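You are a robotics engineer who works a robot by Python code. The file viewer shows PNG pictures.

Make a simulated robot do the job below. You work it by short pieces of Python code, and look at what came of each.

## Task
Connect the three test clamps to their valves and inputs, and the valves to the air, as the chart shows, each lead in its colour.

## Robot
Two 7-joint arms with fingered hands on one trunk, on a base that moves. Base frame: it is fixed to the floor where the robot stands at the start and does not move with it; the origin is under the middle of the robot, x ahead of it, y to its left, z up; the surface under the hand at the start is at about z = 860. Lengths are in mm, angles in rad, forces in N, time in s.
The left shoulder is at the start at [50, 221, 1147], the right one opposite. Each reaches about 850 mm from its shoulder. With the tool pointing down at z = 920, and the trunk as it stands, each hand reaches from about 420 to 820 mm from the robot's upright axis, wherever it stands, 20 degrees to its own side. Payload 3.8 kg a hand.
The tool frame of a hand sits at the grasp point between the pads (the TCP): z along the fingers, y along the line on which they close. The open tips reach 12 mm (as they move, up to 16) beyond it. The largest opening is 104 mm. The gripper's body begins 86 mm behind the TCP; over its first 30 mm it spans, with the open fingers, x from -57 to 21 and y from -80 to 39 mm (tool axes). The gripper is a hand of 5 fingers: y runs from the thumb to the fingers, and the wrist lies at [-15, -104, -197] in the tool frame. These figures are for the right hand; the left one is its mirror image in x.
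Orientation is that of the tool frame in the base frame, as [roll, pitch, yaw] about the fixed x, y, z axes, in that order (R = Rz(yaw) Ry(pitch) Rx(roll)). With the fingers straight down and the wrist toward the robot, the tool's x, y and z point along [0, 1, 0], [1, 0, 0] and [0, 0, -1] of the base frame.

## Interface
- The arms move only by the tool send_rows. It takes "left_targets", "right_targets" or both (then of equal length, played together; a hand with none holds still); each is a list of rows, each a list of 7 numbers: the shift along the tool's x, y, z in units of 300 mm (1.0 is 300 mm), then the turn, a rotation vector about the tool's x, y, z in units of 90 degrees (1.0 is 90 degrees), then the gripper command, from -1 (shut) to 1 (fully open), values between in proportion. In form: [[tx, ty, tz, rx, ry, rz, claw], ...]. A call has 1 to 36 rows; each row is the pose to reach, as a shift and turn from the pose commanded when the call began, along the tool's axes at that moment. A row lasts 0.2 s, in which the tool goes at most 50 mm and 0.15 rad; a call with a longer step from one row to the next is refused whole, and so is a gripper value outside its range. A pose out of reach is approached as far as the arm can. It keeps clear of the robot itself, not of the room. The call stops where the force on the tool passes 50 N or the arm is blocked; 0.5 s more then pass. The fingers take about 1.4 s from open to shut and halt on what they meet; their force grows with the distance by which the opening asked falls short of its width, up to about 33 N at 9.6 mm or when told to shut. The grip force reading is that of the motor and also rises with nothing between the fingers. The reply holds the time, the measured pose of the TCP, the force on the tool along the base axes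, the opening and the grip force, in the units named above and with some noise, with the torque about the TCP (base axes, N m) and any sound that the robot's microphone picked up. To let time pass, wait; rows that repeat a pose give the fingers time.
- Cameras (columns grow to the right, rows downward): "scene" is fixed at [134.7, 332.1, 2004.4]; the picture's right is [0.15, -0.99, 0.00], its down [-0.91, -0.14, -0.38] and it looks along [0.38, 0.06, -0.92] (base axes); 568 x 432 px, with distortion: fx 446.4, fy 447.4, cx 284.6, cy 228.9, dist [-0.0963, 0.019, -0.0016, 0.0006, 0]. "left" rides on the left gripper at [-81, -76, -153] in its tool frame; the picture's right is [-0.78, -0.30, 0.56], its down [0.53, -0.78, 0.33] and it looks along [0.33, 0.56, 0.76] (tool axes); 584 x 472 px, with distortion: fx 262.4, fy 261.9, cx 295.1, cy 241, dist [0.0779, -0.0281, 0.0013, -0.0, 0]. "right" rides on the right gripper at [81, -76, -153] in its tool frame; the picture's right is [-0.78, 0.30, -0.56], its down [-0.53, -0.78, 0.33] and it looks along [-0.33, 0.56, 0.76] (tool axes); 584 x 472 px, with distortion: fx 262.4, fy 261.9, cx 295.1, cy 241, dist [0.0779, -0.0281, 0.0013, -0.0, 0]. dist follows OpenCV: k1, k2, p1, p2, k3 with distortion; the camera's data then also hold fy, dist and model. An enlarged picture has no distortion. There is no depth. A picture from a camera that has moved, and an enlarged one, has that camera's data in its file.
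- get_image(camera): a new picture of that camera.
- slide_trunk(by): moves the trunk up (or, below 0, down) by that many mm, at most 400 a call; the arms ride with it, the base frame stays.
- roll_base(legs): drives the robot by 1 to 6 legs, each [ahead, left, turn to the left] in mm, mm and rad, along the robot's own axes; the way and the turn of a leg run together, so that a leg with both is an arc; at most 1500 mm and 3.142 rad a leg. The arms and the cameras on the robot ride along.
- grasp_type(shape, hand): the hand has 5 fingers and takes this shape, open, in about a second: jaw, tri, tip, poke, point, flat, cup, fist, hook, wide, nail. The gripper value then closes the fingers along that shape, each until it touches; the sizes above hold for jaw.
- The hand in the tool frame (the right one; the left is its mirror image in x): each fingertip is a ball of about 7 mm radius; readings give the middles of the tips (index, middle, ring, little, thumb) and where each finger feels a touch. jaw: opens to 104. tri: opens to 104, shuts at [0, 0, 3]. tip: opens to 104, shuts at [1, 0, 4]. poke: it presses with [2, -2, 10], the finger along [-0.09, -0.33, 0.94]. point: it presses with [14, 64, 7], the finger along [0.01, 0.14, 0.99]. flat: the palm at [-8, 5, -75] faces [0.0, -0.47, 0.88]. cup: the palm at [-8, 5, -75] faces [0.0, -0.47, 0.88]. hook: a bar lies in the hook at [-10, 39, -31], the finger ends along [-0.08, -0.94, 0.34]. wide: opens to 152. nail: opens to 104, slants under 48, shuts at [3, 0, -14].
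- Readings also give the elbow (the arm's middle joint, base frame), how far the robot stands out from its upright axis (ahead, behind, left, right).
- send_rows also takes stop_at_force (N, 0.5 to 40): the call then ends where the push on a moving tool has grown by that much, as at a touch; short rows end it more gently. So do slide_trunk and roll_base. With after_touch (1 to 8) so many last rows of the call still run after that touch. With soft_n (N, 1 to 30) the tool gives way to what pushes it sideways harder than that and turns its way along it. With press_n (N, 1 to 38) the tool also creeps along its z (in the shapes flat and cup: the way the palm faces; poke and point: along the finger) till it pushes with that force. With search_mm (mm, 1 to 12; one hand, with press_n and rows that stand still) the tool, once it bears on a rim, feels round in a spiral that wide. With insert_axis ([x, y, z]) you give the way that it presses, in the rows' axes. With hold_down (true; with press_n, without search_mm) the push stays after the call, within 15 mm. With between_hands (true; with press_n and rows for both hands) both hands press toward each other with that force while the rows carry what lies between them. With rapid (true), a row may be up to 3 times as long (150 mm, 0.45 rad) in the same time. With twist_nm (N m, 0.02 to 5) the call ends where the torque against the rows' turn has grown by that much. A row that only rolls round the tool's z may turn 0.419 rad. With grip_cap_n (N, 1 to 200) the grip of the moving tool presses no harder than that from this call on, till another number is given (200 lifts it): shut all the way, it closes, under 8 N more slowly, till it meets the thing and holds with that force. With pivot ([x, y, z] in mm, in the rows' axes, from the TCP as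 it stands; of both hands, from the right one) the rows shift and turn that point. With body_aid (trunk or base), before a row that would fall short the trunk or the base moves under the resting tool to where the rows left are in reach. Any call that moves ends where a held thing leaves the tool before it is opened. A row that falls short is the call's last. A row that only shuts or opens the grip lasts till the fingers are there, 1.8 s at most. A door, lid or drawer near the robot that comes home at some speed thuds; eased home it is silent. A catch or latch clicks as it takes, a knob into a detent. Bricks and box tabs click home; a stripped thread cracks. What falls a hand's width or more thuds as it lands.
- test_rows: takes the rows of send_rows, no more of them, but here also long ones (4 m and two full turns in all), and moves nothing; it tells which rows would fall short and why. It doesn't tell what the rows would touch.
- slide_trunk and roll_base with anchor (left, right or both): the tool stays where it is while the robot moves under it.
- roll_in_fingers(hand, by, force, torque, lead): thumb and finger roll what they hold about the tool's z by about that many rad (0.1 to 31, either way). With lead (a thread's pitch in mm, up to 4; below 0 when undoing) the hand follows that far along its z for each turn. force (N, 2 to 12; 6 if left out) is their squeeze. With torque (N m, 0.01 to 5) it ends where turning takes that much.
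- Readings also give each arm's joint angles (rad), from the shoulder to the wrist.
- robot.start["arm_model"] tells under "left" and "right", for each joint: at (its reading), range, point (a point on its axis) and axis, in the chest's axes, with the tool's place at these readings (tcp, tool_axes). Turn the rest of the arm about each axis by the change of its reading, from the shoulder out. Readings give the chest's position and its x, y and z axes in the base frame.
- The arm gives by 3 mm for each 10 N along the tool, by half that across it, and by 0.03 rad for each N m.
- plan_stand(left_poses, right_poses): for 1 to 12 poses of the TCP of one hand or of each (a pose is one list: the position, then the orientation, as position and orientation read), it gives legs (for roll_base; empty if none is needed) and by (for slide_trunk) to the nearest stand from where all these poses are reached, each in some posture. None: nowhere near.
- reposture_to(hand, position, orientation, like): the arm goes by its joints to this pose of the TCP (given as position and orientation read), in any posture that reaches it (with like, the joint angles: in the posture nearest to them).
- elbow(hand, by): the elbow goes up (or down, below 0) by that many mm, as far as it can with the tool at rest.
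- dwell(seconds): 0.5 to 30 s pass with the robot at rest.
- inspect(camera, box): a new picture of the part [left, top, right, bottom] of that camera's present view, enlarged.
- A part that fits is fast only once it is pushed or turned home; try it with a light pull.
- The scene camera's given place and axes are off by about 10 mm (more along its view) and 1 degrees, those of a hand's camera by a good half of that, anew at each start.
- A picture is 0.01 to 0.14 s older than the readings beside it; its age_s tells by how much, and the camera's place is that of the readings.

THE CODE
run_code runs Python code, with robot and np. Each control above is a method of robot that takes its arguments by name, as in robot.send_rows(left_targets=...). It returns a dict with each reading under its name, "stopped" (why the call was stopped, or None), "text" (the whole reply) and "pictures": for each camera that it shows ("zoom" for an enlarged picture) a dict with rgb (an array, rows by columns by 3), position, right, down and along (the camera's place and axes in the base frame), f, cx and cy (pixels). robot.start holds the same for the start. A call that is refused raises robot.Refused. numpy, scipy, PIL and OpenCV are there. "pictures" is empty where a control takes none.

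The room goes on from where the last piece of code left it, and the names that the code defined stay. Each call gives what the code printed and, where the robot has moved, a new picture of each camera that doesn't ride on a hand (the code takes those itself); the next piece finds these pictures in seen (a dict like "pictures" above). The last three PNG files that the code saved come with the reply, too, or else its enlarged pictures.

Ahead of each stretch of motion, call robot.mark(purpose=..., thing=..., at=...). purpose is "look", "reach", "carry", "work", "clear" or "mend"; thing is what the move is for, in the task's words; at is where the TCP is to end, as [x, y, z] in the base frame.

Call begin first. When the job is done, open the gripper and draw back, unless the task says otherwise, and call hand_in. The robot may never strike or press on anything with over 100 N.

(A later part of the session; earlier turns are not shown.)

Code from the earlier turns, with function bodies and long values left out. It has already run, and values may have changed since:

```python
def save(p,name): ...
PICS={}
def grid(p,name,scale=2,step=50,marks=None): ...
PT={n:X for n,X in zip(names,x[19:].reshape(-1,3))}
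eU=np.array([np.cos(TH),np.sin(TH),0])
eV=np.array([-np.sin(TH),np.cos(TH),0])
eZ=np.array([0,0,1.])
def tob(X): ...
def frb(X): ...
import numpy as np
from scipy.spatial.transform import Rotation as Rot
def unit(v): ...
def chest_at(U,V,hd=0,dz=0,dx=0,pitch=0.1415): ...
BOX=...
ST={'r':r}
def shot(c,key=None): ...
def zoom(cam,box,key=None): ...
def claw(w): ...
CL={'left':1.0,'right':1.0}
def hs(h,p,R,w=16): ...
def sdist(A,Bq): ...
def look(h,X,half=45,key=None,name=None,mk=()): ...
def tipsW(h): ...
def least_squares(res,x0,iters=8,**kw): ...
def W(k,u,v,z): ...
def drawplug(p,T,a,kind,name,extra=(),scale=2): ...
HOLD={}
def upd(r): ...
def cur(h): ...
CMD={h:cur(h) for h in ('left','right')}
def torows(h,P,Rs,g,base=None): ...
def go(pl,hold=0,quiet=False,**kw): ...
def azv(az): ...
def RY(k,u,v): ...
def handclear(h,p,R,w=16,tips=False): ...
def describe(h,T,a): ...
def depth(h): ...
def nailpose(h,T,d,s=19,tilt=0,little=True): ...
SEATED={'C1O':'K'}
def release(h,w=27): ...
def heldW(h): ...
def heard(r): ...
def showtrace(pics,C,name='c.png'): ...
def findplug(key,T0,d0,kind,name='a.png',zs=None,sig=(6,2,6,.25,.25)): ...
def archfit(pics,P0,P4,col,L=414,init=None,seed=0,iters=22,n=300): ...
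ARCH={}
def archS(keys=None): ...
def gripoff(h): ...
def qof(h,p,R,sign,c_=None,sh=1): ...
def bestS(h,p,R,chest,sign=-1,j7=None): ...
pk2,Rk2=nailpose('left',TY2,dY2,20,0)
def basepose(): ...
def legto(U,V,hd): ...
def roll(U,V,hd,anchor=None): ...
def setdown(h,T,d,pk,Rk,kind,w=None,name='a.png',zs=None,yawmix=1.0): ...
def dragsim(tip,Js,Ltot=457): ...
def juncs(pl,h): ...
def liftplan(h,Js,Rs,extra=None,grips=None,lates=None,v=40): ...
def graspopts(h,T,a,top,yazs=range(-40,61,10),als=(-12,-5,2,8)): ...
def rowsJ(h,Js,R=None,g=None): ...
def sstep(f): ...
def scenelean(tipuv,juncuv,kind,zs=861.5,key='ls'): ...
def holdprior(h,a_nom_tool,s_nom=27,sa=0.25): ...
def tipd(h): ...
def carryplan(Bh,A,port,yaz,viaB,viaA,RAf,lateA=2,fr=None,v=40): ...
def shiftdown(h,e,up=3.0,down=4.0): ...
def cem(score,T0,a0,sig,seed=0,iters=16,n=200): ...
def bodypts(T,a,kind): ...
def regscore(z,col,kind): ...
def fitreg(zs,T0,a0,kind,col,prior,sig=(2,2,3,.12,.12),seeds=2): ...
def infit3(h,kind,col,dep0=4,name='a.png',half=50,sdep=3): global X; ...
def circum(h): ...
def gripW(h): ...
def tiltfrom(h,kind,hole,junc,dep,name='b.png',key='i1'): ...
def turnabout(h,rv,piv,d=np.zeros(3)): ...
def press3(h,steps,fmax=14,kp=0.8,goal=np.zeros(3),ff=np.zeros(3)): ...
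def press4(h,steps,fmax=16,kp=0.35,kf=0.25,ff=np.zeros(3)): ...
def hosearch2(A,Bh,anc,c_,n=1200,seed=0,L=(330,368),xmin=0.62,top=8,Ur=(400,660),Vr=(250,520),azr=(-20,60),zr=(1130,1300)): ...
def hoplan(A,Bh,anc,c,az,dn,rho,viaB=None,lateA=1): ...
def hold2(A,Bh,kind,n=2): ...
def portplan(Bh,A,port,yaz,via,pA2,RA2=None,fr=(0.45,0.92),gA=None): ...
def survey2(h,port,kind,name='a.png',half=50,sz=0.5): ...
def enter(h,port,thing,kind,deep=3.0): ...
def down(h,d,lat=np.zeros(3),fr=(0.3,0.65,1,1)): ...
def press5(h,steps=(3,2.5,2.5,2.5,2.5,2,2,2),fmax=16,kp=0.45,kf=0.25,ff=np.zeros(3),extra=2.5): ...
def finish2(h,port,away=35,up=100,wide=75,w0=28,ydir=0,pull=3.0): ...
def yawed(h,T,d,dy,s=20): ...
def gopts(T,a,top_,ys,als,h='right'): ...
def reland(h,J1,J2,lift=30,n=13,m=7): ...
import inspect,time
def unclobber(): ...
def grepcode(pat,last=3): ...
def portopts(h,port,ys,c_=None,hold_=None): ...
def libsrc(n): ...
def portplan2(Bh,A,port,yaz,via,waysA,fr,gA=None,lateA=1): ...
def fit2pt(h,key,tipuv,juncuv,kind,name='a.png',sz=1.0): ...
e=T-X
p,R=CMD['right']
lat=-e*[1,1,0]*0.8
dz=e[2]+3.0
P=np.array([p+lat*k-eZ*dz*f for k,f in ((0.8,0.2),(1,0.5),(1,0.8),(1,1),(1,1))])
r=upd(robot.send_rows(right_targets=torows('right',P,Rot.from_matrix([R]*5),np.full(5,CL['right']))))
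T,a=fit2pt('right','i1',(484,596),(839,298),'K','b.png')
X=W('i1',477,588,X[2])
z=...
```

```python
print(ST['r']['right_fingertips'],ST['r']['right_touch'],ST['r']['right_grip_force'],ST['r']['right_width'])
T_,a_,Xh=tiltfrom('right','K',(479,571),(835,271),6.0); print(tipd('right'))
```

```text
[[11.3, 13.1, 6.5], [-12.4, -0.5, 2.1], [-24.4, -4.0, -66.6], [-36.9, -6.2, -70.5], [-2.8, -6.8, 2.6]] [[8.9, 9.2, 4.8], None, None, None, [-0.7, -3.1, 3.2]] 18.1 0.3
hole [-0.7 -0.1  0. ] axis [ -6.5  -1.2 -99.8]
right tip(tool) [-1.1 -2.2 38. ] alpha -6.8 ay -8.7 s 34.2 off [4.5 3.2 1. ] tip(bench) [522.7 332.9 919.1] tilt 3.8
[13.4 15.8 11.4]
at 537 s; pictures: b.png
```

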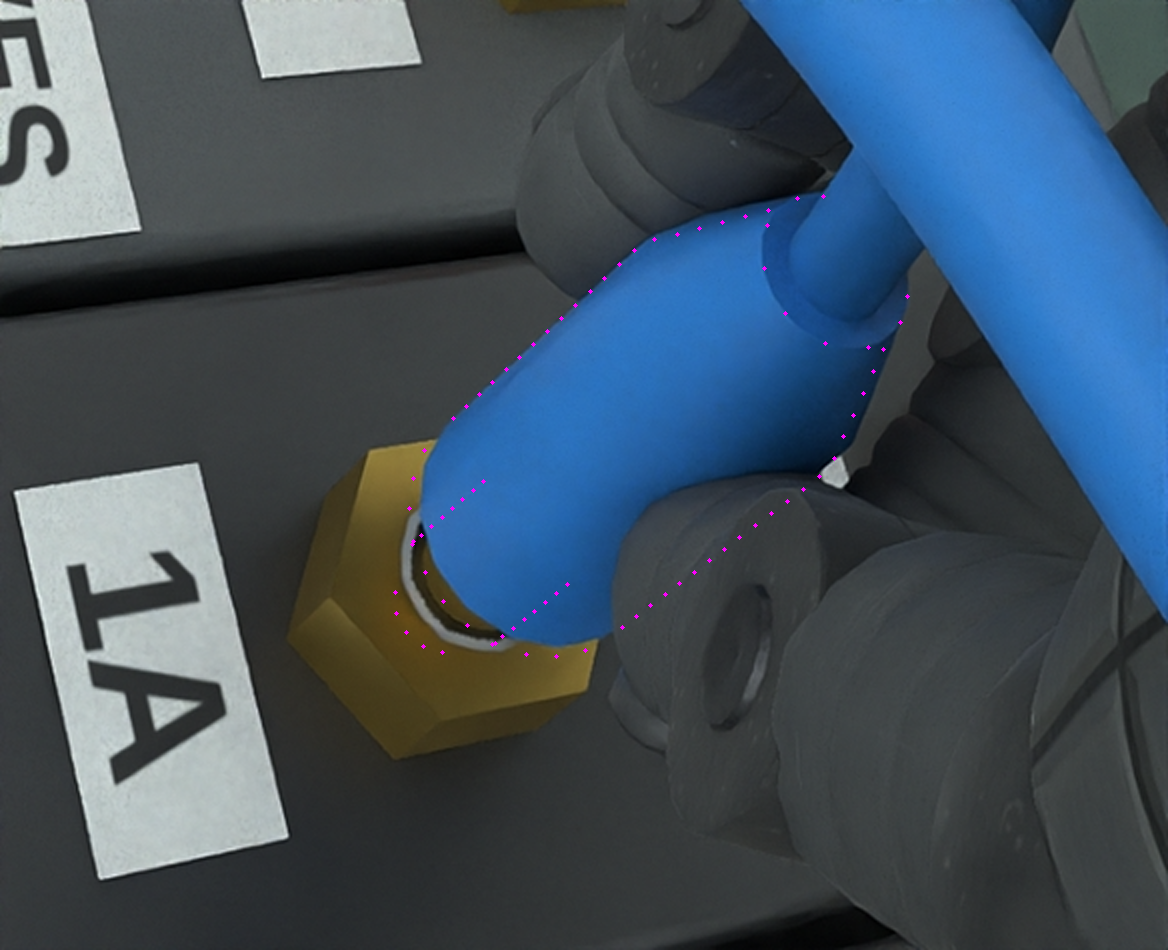

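```python
def pinchm(h): t=np.array(ST['r'][h+'_fingertips']); return (t[0]+t[4])/2
def press6(h,steps=(1.5,2.5,2.5,2,2,2,2,2),fmax=16,kp=0.55,kf=0.25,extra=2.5):
    m0=pinchm(h); Tt,at=HOLD[h]; g0=Tt-at*((Tt-m0)@at)-m0; snapped=False; steps=list(steps); z0=Tt[2]-m0[2]
    def G(): p,R=cur(h); return (p+R@(pinchm(h)+g0)-X)*[1,1,0]
    while steps:
        dz=steps.pop(0); g=G(); F=np.array(ST['r'][h+'_ft_force'])*[1,1,0]
        lat=-g*kp*(np.linalg.norm(g)>0.7)+F*kf*(np.linalg.norm(F)>1.5)
        p,R=CMD[h]; P=p+np.outer([0.6,1],lat-eZ*dz); r=upd(robot.send_rows(**{h+'_targets':torows(h,P,Rot.from_matrix([R]*2),np.full(2,CL[h]))})); CMD[h]=(P[-1],R); g=G()
        print('tip',depth(h),'grip',tob(g)[:2],pinchm(h).round(1),'F',tob(r[h+'_ft_force']),'g',r[h+'_grip_force'],r['stopped'],heard(r))
        if snapped: return True
        if heard(r):
            snapped=True; steps=[extra]
            if r[h+'_ft_force'][2]>15: return True
            continue
        if r[h+'_ft_force'][2]>fmax or r['stopped'] or np.linalg.norm(g)>3.2 or r[h+'_grip_force']<6: return False
    return snapped
T_,a_,Xh=tiltfrom('right','K',(479,571),(835,271),4.8); X=Xh
ok=press6('right'); print(ok)
z=look('right',X+[0,0,15],45,'i1'); drawplug(z,*heldW('right'),'K','a.png',[X])
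```

```text
hole [-0.7 -0.1  0. ] axis [ -4.5  -0.2 -99.9]
right tip(tool) [-1.  -2.  36.9] alpha -7.4 ay -7.6 s 33.0 off [4.9 2.6 1. ] tip(bench) [522.9 333.  920.3] tilt 2.6
tip [-0.8  0.2 -6.8] grip [0.6 0.3] [4.2 3.2 4.6] F [-0.   1.5  3.6] g 17.5 None []
tip [-3.   0.2 -6.6] grip [-1.7  0.2] [4.2 3.2 4.6] F [-0.3  0.5  5.1] g 18.4 None []
tip [-2.2 -0.1 -7.4] grip [-0.9 -0.2] [4.2 3.2 4.6] F [-1.5  1.1  9. ] g 17.9 None []
tip [-0.5 -0.4 -8.1] grip [ 0.8 -0.4] [4.2 3.2 4.6] F [-1.2  0.6  9.6] g 18.0 None []
tip [ -0.9   0.6 -10.2] grip [0.4 0.5] [4.2 3.2 4.6] F [-0.8  0.1 12.2] g 18.0 None []
tip [ -1.   -0.9 -13.2] grip [ 0.3 -0.9] [4.2 3.2 4.6] F [-0.5  0.3 11. ] g 17.9 None ['heard: snap']
tip [ -1.   -0.8 -13.4] grip [ 0.3 -0.8] [4.2 3.2 4.6] F [-2.  -0.8 11.6] g 18.2 None []
True
at 542 s; pictures: scene, b.png, a.png
```

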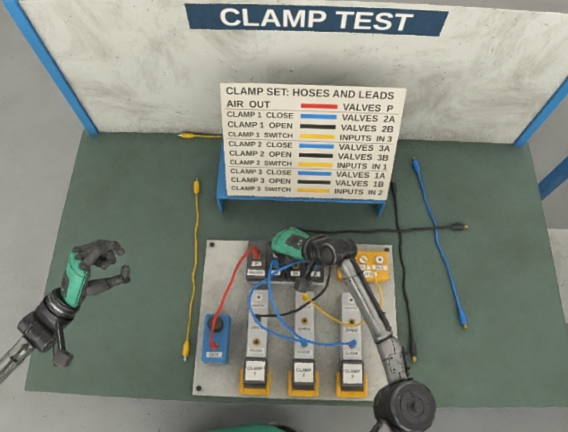

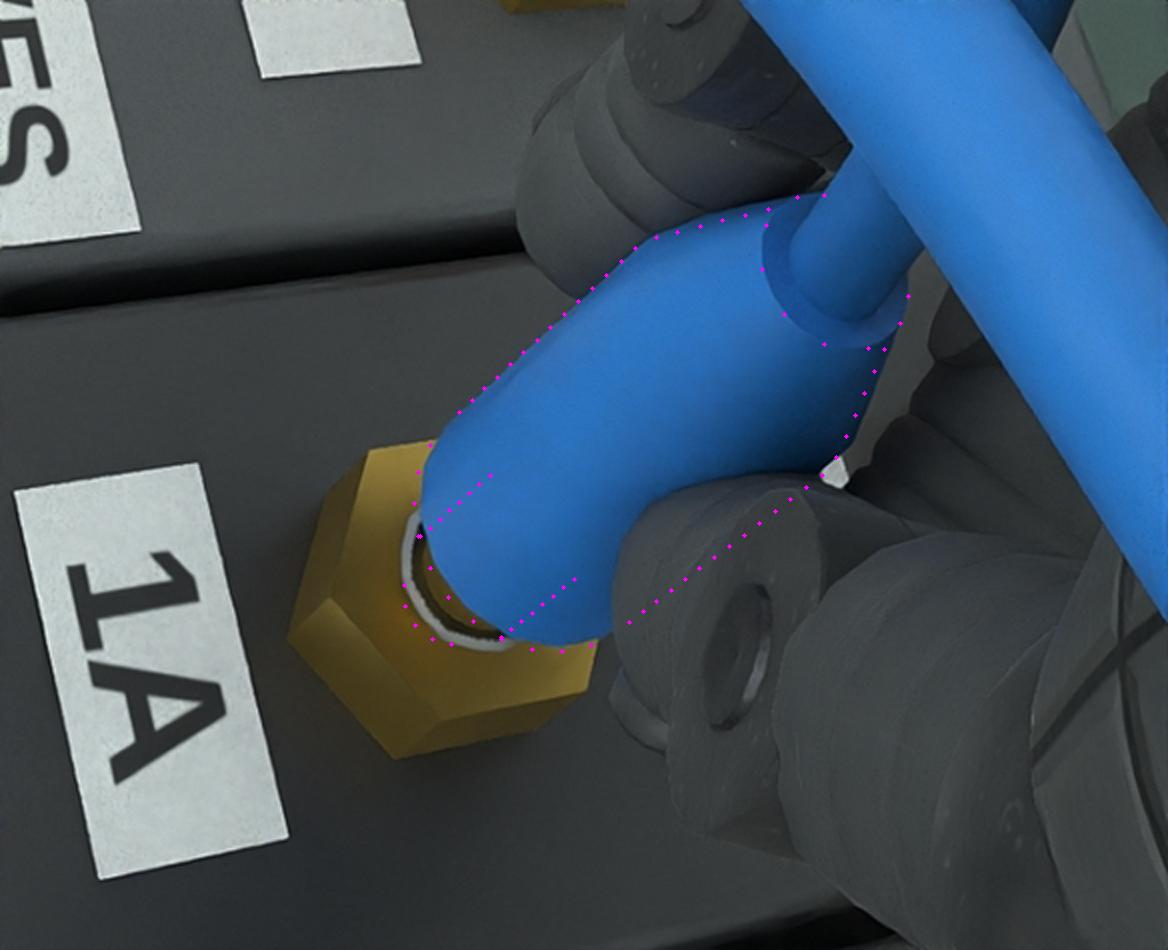

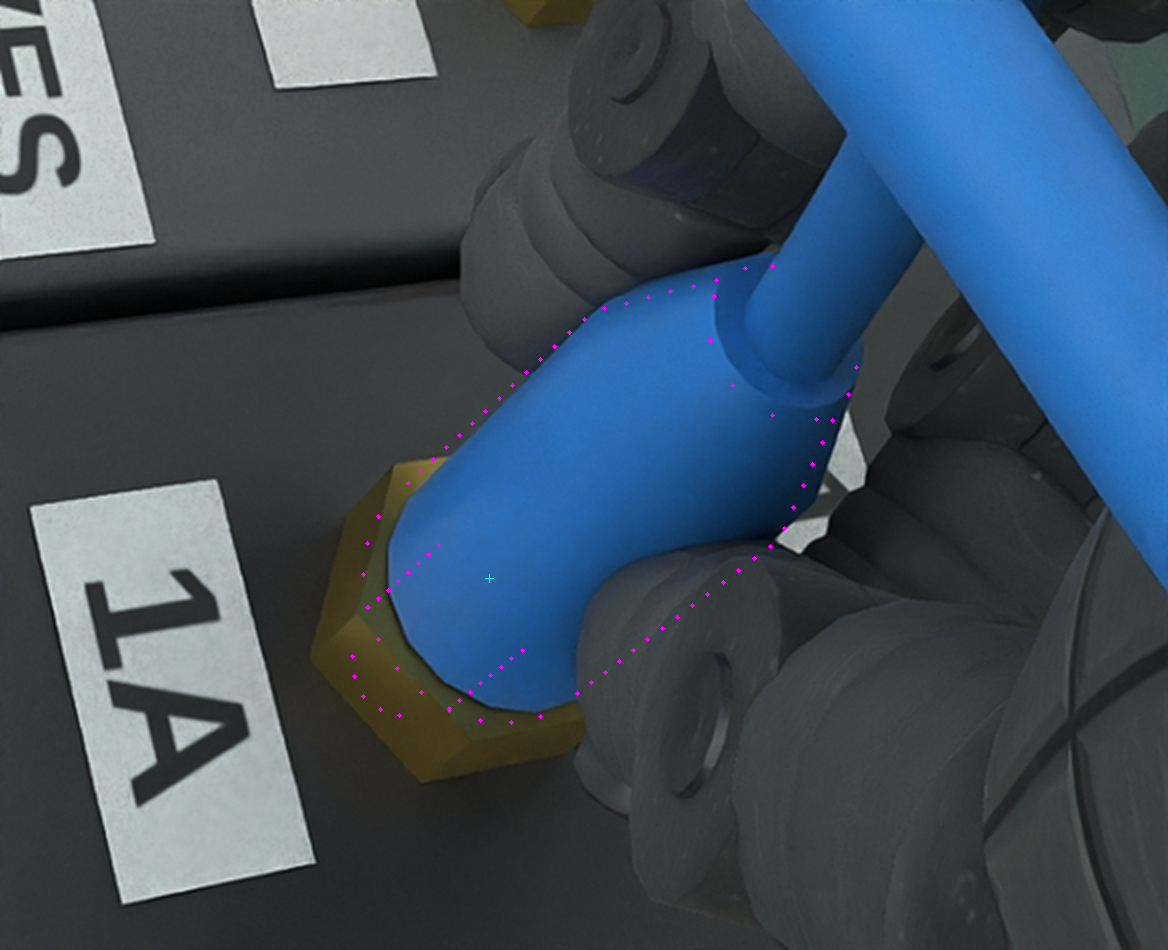

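```python
def letgo2(h,port,sd,up=130,w0=28,w1=32,n=7):
    p,R=CMD[h]; sd=frb(np.array(sd,float))
    robot.mark(purpose='clear',thing='plug in '+port,at=(cur(h)[0]+[0,0,up]+sd).tolist())
    release(h,w0); p=CMD[h][0]
    zz=np.array([6,15,25,36,50,64,75])/75*up; ff=[0,0.1,0.35,0.65,0.87,0.97,1]; ww=np.linspace(w0,w1,7)
    pl={h:(np.array([p+[0,0,z]+sd*f for z,f in zip(zz,ff)]),Rot.from_matrix([R]*7),np.array([claw(w) for w in ww]))}
    return go(pl)
def unload(h,pull=3.0):
    e=cur(h)[0]-CMD[h][0]; p,R=CMD[h]; P=p+np.outer([0.6,1,1],e*[0.5,0.5,0]+eZ*(min(max(e[2],0),13)+pull*0.5)); r=upd(robot.send_rows(**{h+'_targets':torows(h,P,Rot.from_matrix([R]*3),np.full(3,CL[h]))})); CMD[h]=(P[-1],R)
    print('pull: tip',depth(h),'F',tob(r[h+'_ft_force']),heard(r))
print(tob(frb([30,-10,0])))
unload('right',5); letgo2('right','1A',[28,-10,0],150); SEATED['1A']='blue'
PICS['r']=shot('right','r'); grid(PICS['r'],'b.png')
z=zoom('scene',[170,200,430,400],'sz'); save(z,'a.png') if 'save' in globals() else None
```

```text
[ 30. -10.   0.]
pull: tip [ -1.7  -0.1 -12.7] F [-1.3  3.1 -2.4] []
t 544.9 None [] right [523.9 327.4 949.5] F [0.8, 0.0, -0.6] w 28.5 g 0.0 tips [9.1, 21.3, 4.5] [0.4, -22.2, 2.8] touch []
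["right joints allow a turn about the tool's z of: [2.443, -0.349]"]
err [-1.3  4.2 -1.1] 0.002 t 546.7 None [] right [ 554.   315.5 1102.4] F [0.5, -0.7, 0.6] w 31.6 g 0.2 tips [8.8, 23.7, 4.2] [0.2, -23.9, 2.9] touch []
at 547 s; pictures: scene, b.png, a.png
```

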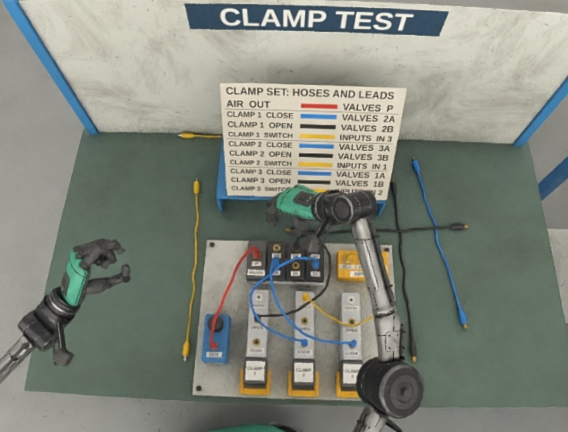

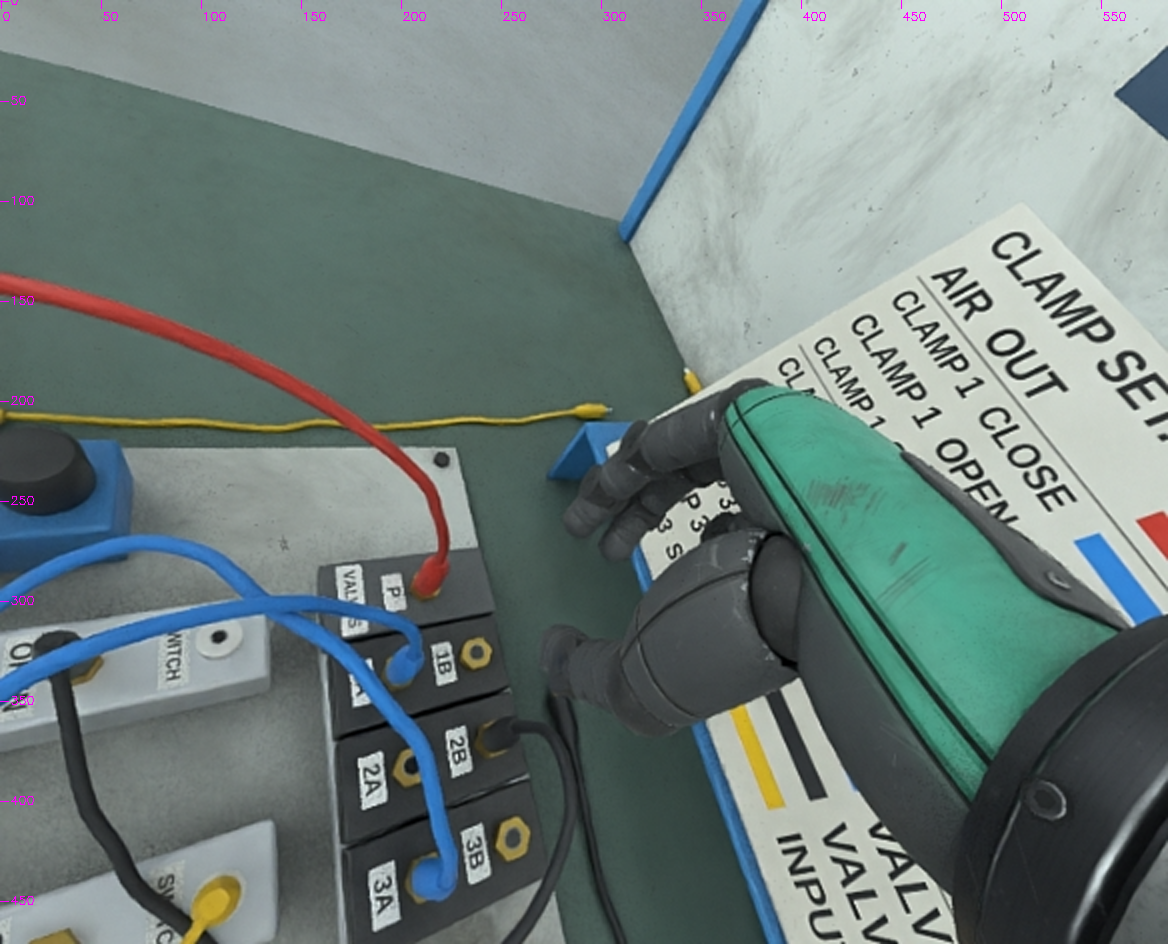

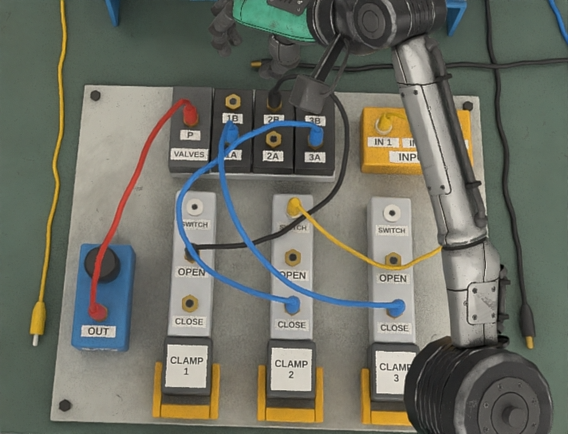

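```python
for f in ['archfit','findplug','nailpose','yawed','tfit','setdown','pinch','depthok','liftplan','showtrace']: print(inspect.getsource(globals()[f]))
grepcode(r'=archfit\(',1); grepcode(r'=liftplan\(',1); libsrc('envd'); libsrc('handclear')
```

```text
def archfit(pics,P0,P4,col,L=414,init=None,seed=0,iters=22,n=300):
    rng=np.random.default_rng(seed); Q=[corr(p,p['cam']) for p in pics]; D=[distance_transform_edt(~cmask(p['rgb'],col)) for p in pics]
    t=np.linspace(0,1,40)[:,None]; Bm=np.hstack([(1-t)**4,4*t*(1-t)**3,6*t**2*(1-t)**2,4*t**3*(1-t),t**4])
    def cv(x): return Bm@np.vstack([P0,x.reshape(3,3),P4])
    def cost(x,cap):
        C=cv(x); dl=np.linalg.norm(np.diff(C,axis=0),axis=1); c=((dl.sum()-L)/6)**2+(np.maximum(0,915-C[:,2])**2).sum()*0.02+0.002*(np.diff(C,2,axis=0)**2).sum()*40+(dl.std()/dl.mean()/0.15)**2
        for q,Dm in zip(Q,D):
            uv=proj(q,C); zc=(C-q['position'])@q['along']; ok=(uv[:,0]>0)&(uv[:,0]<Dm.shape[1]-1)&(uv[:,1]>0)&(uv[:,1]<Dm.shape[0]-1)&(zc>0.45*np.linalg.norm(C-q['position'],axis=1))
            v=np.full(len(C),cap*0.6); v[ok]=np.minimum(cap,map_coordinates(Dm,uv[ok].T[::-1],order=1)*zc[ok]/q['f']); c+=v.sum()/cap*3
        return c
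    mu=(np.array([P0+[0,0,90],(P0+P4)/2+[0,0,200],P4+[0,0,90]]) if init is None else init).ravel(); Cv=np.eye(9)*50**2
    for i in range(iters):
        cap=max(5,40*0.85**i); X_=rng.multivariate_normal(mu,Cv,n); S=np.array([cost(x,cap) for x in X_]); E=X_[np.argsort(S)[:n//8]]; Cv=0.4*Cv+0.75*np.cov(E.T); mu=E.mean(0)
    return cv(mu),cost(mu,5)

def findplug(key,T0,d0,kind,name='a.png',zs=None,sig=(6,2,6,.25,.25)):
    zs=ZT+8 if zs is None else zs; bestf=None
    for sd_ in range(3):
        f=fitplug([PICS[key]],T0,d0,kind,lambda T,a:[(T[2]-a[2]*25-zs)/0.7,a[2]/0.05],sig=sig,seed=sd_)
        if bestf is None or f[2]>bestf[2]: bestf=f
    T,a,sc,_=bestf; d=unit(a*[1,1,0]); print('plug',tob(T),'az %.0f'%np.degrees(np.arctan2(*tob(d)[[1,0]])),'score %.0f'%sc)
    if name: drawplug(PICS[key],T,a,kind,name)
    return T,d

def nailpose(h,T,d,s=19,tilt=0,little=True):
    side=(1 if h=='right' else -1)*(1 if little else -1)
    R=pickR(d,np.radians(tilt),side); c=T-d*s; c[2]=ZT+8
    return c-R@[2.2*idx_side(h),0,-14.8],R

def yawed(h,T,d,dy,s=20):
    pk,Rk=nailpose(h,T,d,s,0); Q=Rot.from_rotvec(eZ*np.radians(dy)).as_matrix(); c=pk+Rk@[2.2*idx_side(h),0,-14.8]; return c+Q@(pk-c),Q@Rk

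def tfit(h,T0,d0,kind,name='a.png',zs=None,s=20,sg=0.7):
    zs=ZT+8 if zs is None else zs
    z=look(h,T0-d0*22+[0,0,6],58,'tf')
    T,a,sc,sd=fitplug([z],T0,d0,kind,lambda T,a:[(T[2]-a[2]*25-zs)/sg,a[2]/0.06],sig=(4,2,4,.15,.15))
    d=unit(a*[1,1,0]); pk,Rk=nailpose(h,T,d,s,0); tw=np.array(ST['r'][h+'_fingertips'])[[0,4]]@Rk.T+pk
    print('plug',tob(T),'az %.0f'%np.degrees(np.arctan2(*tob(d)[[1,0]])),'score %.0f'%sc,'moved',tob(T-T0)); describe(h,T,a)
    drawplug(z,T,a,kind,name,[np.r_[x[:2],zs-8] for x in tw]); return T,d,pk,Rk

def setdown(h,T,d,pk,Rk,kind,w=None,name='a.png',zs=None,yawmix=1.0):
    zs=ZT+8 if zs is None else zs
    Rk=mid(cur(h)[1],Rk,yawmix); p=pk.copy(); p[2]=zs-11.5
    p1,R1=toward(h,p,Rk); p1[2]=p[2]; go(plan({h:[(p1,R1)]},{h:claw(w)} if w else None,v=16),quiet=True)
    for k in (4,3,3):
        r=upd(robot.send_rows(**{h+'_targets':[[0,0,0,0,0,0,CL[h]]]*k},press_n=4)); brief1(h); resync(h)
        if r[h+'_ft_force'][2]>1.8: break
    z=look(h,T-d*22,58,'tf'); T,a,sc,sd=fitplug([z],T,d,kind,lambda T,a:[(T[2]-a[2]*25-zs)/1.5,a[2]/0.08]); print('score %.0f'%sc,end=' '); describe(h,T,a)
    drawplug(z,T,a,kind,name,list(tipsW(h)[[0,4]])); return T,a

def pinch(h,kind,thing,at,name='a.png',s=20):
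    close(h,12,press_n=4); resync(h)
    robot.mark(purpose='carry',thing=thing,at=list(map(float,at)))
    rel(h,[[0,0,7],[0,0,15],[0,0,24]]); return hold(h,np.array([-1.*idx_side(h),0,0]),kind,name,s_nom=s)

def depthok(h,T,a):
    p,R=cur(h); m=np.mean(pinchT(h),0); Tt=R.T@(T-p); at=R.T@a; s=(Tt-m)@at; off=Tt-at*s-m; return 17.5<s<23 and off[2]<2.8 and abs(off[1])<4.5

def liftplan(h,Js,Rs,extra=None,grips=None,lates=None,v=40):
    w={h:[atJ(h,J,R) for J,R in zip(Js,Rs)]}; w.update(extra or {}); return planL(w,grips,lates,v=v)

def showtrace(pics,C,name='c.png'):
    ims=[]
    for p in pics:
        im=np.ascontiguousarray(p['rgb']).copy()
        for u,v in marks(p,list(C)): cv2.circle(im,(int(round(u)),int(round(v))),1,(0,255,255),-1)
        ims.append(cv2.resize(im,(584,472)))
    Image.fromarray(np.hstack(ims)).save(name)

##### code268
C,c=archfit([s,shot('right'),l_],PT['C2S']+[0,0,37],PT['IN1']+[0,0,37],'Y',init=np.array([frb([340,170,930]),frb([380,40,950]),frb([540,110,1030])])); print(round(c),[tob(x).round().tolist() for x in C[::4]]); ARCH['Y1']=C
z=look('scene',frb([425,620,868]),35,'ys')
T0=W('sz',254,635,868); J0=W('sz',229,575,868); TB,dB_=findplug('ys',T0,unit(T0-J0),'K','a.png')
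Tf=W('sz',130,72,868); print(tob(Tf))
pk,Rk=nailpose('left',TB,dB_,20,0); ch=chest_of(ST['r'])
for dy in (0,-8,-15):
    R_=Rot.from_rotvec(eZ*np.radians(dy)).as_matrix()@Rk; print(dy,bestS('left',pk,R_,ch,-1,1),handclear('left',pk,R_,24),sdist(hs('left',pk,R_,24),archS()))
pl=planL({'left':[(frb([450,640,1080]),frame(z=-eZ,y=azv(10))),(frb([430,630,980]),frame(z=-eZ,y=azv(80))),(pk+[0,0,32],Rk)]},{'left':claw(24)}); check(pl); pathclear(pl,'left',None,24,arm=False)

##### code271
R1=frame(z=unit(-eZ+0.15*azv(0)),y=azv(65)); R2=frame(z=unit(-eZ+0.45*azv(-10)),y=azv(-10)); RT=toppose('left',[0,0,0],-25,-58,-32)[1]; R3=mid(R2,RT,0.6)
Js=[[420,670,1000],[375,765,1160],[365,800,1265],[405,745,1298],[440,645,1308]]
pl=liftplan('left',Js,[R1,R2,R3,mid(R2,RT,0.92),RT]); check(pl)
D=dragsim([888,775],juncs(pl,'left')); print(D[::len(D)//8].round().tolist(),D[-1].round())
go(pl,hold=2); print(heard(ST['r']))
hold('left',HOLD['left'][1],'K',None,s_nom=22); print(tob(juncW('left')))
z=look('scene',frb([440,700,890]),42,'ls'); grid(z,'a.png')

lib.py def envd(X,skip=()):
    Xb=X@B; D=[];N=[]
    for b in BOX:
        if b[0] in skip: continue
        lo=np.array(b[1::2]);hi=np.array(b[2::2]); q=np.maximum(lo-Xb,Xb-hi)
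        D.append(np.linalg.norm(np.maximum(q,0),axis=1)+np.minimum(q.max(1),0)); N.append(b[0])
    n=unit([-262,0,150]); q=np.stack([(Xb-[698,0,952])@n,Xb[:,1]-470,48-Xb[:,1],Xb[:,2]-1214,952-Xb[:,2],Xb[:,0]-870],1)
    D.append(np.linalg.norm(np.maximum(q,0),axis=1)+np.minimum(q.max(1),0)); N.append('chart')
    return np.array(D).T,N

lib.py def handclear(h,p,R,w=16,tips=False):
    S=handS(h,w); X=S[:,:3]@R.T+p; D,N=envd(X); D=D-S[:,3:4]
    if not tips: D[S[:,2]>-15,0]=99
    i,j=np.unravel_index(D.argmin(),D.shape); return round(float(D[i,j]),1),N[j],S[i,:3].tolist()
at 547 s; pictures: none, as the robot has not moved
```

```python
print(BOX)
s=zoom('scene',[170,200,430,400],'sz'); l_=shot('left','l'); r_=shot('right','r')
C,c=archfit([s,r_],PT['C3C']+[0,0,37],PT['1A']+[0,0,37],'B',init=np.array([frb([320,240,1000]),frb([380,380,1120]),frb([520,350,1060])])); print(round(c),[tob(x).round().tolist() for x in C[::4]]); ARCH['B2']=C
showtrace([s,r_],np.r_[C,ARCH['B1']],'c.png')
z=look('scene',frb([320,545,868]),60,'ys')
T2,d2=findplug('ys',frb([283,555,868]),azv(179),'Y','a.png')
pk,Rk=nailpose('left',T2,d2,20,0)
for dv in (0,15,25,35,45):
    print(dv,handclear('left',pk+eV*dv,Rk,22),round(sdist(hs('left',pk+eV*dv,Rk,22),archS())))
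c0=pk+Rk@[-2.2,0,-14.8]
for tl in (10,20,30):
    Q=Rot.from_rotvec(-eU*np.radians(tl)).as_matrix(); print('tilt',tl,handclear('left',c0+Q@(pk-c0),Q@Rk,22),round(sdist(hs('left',c0+Q@(pk-c0),Q@Rk,22),archS())))
for dy in (-15,-30,-45):
    p_,R_=yawed('left',T2,d2,dy); print('yaw',dy,handclear('left',p_,R_,22),round(sdist(hs('left',p_,R_,22),archS())))
grid(l_,'b.png')
```

```text
[('table', 188, 953, -340, 940, 700, 860.5), ('plate', 201, 609, 20, 528, 860, 868), ('wall', 953, 1003, -340, 940, 860, 1800), ('valves', 488, 589, 208, 411, 860, 919), ('in', 511, 565, 44, 176, 860, 916), ('riser', 693, 878, 49, 496, 860, 952), ('clamp', 288, 458, 351.2, 397.2, 860, 918), ('head', 208, 290, 338.2, 410.2, 860, 930), ('clamp', 288, 458, 236.60000000000002, 282.6, 860, 918), ('head', 208, 290, 223.60000000000002, 295.6, 860, 930), ('clamp', 288, 458, 121.9, 167.9, 860, 918), ('head', 208, 290, 108.9, 180.9, 860, 930), ('air', 279, 394, 442, 504, 860, 916), ('knob', 344, 388, 451, 495, 860, 950), ('knob', 343, 391, 451, 499, 860, 948)]
38 [[328.0, 146.0, 957.0], [327.0, 212.0, 971.0], [340.0, 263.0, 995.0], [363.0, 300.0, 1022.0], [392.0, 324.0, 1043.0], [423.0, 337.0, 1056.0], [454.0, 342.0, 1057.0], [482.0, 340.0, 1045.0], [504.0, 336.0, 1021.0], [518.0, 334.0, 989.0]]
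plug [282.7 555.2 869.2] az 179 score 60
0 (-10.1, 'air', [-2.0, -49.0, -48.0]) -6
15 (4.6, 'plate', [-2.0, -30.0, -21.0]) -1
25 (8.5, 'plate', [-2.0, -42.0, -30.0]) -1
35 (13.1, 'table', [-2.0, -42.0, -30.0]) 2
45 (13.1, 'table', [-2.0, -42.0, -30.0]) 6
tilt 10 (-3.6, 'air', [-2.0, -49.0, -48.0]) 9
tilt 20 (-0.5, 'table', [-3.0, 40.0, -30.0]) 31
tilt 30 (-7.9, 'table', [-3.0, 40.0, -30.0]) 53
yaw -15 (-8.2, 'air', [-2.0, -49.0, -48.0]) -5
yaw -30 (-3.2, 'air', [-3.0, -46.68181818181818, -65.0]) -3
yaw -45 (0.0, 'plate', [-2.0, -30.0, -21.0]) 10
at 547 s; pictures: c.png, a.png, b.png
```

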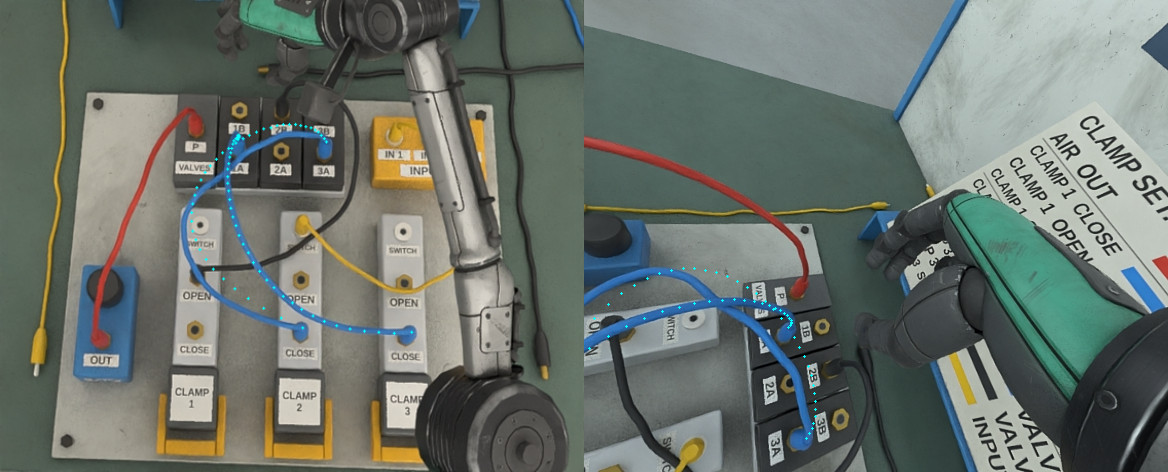

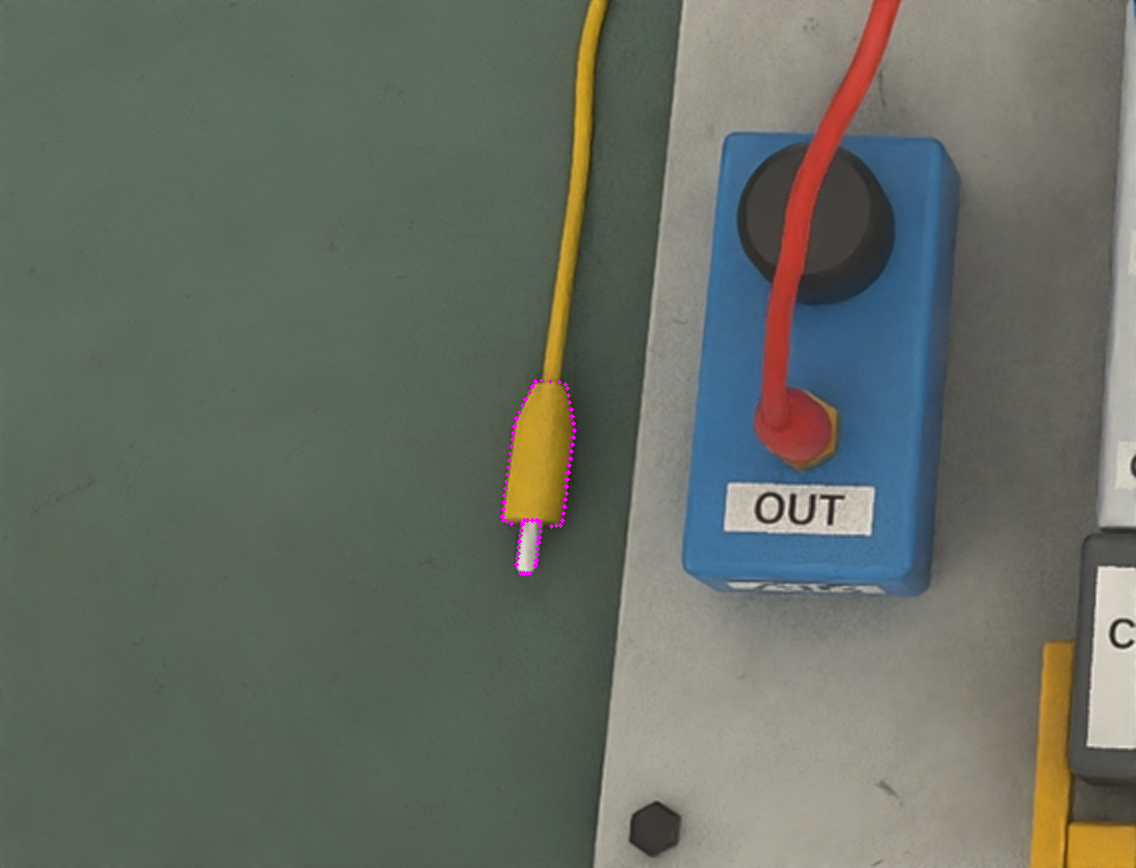

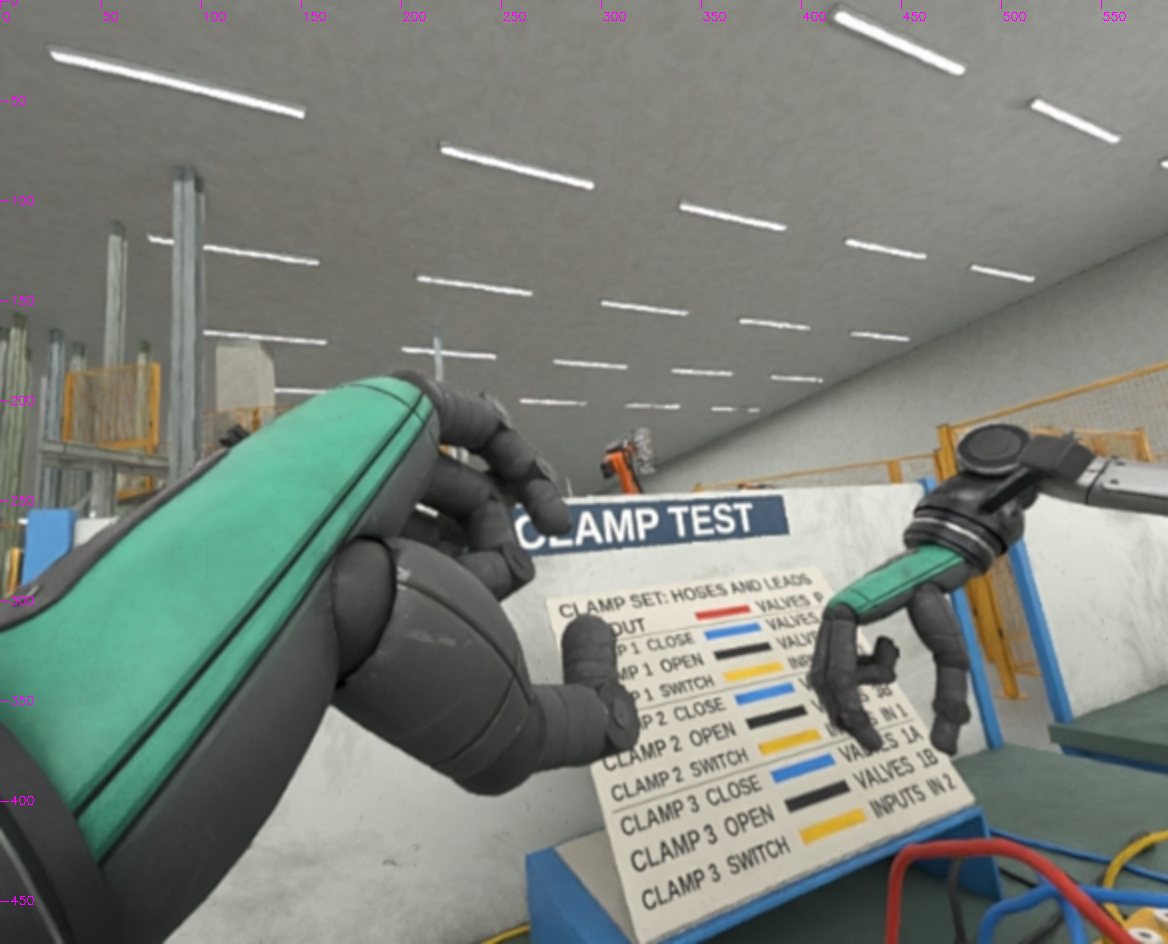

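```python
C,c=archfit([s,r_],PT['C2C']+[0,0,37],PT['3A']+[0,0,37],'B',init=np.array([frb([320,380,980]),frb([430,430,1080]),frb([520,270,1070])])); print(round(c),[tob(x).round().tolist() for x in C[::4]]); showtrace([s,r_],C,'c.png'); B1new=C
z=look('scene',frb([765,565,868]),50,'ys')
T2f,d2f=findplug('ys',frb([790,565,868]),azv(0),'Y','a.png')
z=look('scene',frb([930,600,868]),70,'y3')
T3,d3=findplug('y3',frb([941,649,868]),azv(90),'Y','b.png')
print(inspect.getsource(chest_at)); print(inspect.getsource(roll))
pk2,Rk2=nailpose('left',T2f,d2f,20,0); print(handclear('left',pk2,Rk2,24))
for U_ in (-60,0):
  for hd in (0,-0.3,-0.6,-0.9):
    print(U_,hd,[(V_,bestS('left',pk2,Rk2,chest_at(U_,V_,hd))[0],bestS('left',pk2,Rk2,chest_at(U_,V_,hd),1)[0]) for V_ in (450,550,650,750,850)])
```

```text
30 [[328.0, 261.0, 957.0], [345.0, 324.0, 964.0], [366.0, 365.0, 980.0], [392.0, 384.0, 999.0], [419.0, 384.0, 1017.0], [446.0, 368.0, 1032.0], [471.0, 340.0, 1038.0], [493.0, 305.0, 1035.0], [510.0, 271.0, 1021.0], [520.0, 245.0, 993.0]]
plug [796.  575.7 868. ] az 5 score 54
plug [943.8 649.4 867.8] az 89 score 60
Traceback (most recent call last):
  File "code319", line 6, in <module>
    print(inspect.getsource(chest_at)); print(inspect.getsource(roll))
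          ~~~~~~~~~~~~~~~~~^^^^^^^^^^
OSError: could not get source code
at 547 s; pictures: c.png, a.png, b.png
```

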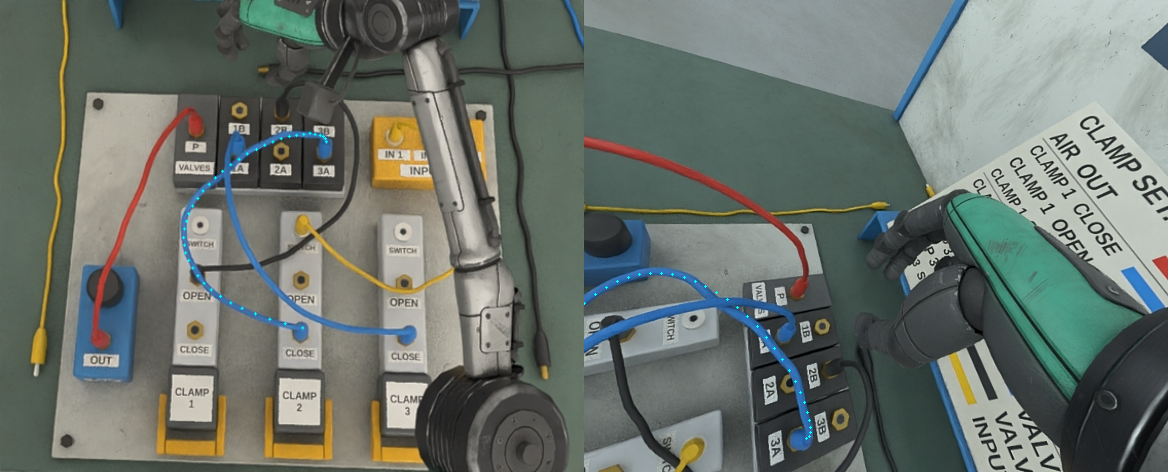

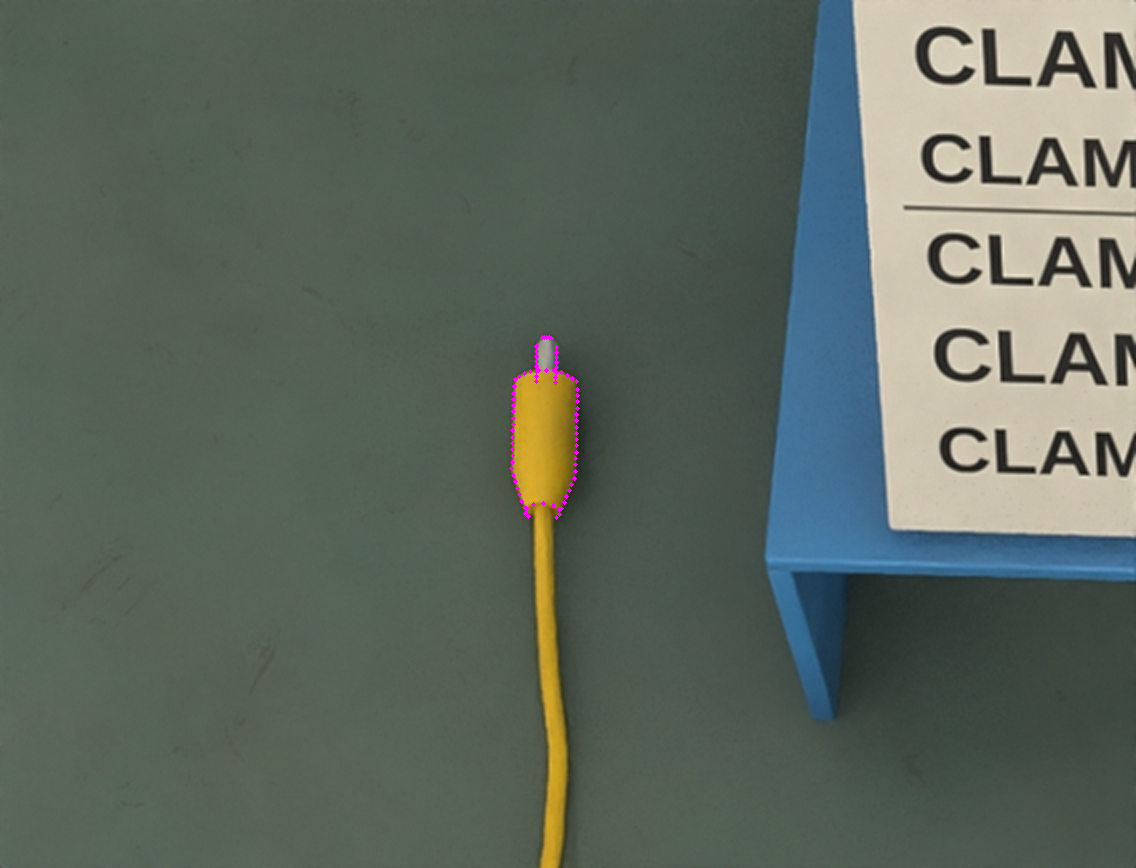

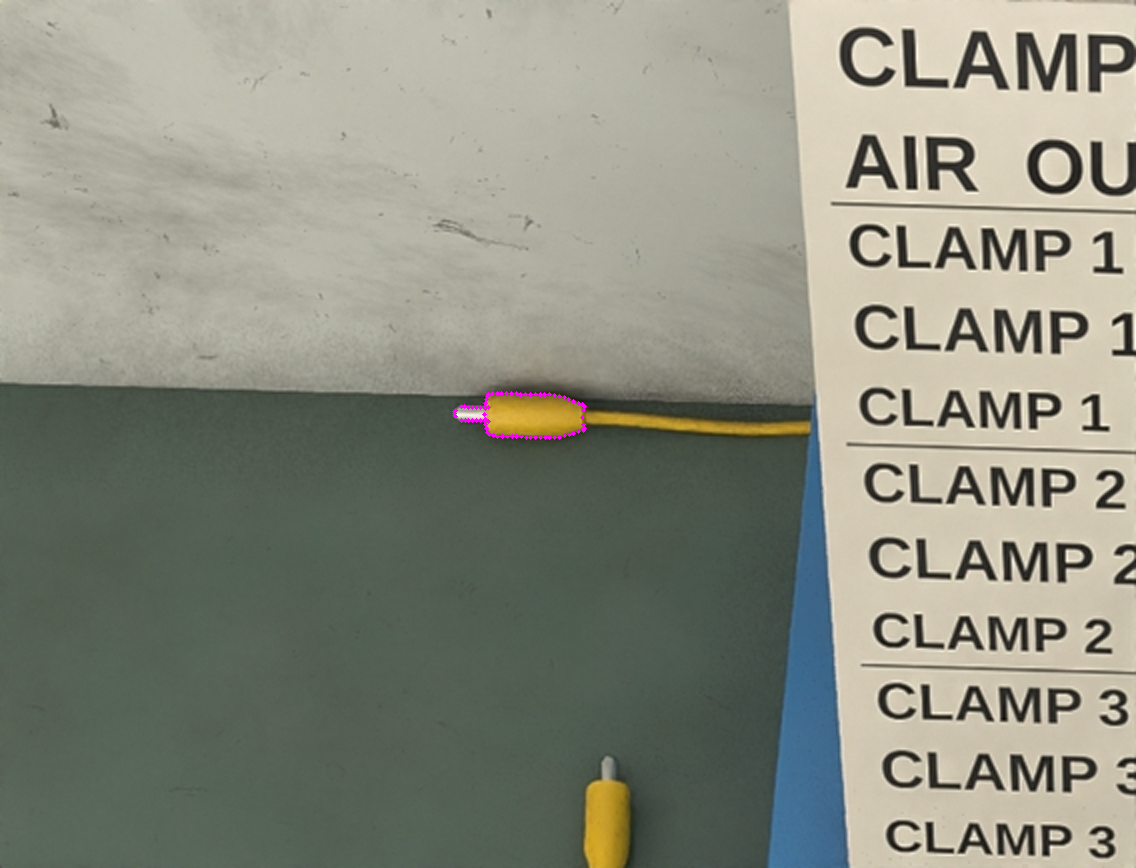

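```python
ARCH['B1']=B1new
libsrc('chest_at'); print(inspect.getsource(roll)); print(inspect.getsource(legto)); grepcode(r'=roll\(',2)
pk2,Rk2=nailpose('left',T2f,d2f,20,0); print(handclear('left',pk2,Rk2,24))
for U_ in (-60,0):
  for hd in (0,-0.3,-0.6,-0.9,-1.2):
    print(U_,hd,[(V_,bestS('left',pk2,Rk2,chest_at(U_,V_,hd))[0],bestS('left',pk2,Rk2,chest_at(U_,V_,hd),1)[0]) for V_ in (450,550,650,750,850)])
```

```text
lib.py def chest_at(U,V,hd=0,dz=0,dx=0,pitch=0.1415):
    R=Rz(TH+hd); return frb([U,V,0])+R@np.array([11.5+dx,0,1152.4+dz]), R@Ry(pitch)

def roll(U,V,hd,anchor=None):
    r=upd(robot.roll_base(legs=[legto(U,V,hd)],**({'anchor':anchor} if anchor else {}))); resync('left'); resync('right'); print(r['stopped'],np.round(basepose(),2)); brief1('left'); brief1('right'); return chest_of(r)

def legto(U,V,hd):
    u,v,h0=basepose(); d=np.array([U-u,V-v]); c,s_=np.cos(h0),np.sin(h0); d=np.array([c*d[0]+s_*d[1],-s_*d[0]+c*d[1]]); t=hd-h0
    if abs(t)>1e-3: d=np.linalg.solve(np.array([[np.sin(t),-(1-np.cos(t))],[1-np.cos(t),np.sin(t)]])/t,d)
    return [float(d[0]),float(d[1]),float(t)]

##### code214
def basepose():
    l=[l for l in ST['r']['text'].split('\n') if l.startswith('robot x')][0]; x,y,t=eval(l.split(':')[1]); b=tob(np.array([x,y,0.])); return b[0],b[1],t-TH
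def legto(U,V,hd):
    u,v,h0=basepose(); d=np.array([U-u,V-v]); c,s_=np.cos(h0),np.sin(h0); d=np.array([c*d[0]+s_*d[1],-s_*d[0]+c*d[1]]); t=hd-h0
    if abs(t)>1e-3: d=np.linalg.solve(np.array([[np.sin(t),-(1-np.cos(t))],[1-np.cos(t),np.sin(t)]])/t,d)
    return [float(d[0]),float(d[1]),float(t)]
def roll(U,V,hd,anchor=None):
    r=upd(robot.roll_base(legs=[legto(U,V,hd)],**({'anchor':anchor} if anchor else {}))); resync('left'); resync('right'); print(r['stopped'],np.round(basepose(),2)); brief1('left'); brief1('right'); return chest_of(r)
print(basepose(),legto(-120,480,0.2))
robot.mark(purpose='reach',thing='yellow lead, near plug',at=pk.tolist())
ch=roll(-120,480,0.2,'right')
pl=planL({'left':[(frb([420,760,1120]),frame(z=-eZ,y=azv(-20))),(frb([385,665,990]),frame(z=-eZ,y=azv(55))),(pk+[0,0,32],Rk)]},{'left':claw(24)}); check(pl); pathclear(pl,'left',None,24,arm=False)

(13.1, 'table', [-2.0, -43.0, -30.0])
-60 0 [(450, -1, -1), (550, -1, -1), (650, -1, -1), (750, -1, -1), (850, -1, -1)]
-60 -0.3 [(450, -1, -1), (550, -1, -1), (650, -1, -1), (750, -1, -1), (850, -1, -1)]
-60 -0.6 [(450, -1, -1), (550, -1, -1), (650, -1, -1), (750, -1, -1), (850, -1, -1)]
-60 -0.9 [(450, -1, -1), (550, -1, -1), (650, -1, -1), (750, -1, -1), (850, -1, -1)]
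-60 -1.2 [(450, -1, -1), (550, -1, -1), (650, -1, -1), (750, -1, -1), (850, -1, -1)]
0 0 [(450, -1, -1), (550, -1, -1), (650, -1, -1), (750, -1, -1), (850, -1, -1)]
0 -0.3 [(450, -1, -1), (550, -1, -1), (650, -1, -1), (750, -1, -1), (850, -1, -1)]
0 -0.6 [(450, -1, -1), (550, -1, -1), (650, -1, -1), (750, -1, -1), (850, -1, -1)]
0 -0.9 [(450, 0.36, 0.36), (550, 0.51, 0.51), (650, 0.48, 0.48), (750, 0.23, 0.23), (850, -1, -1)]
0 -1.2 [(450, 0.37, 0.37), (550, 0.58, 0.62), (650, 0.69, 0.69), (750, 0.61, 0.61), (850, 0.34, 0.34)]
at 547 s; pictures: none, as the robot has not moved
```

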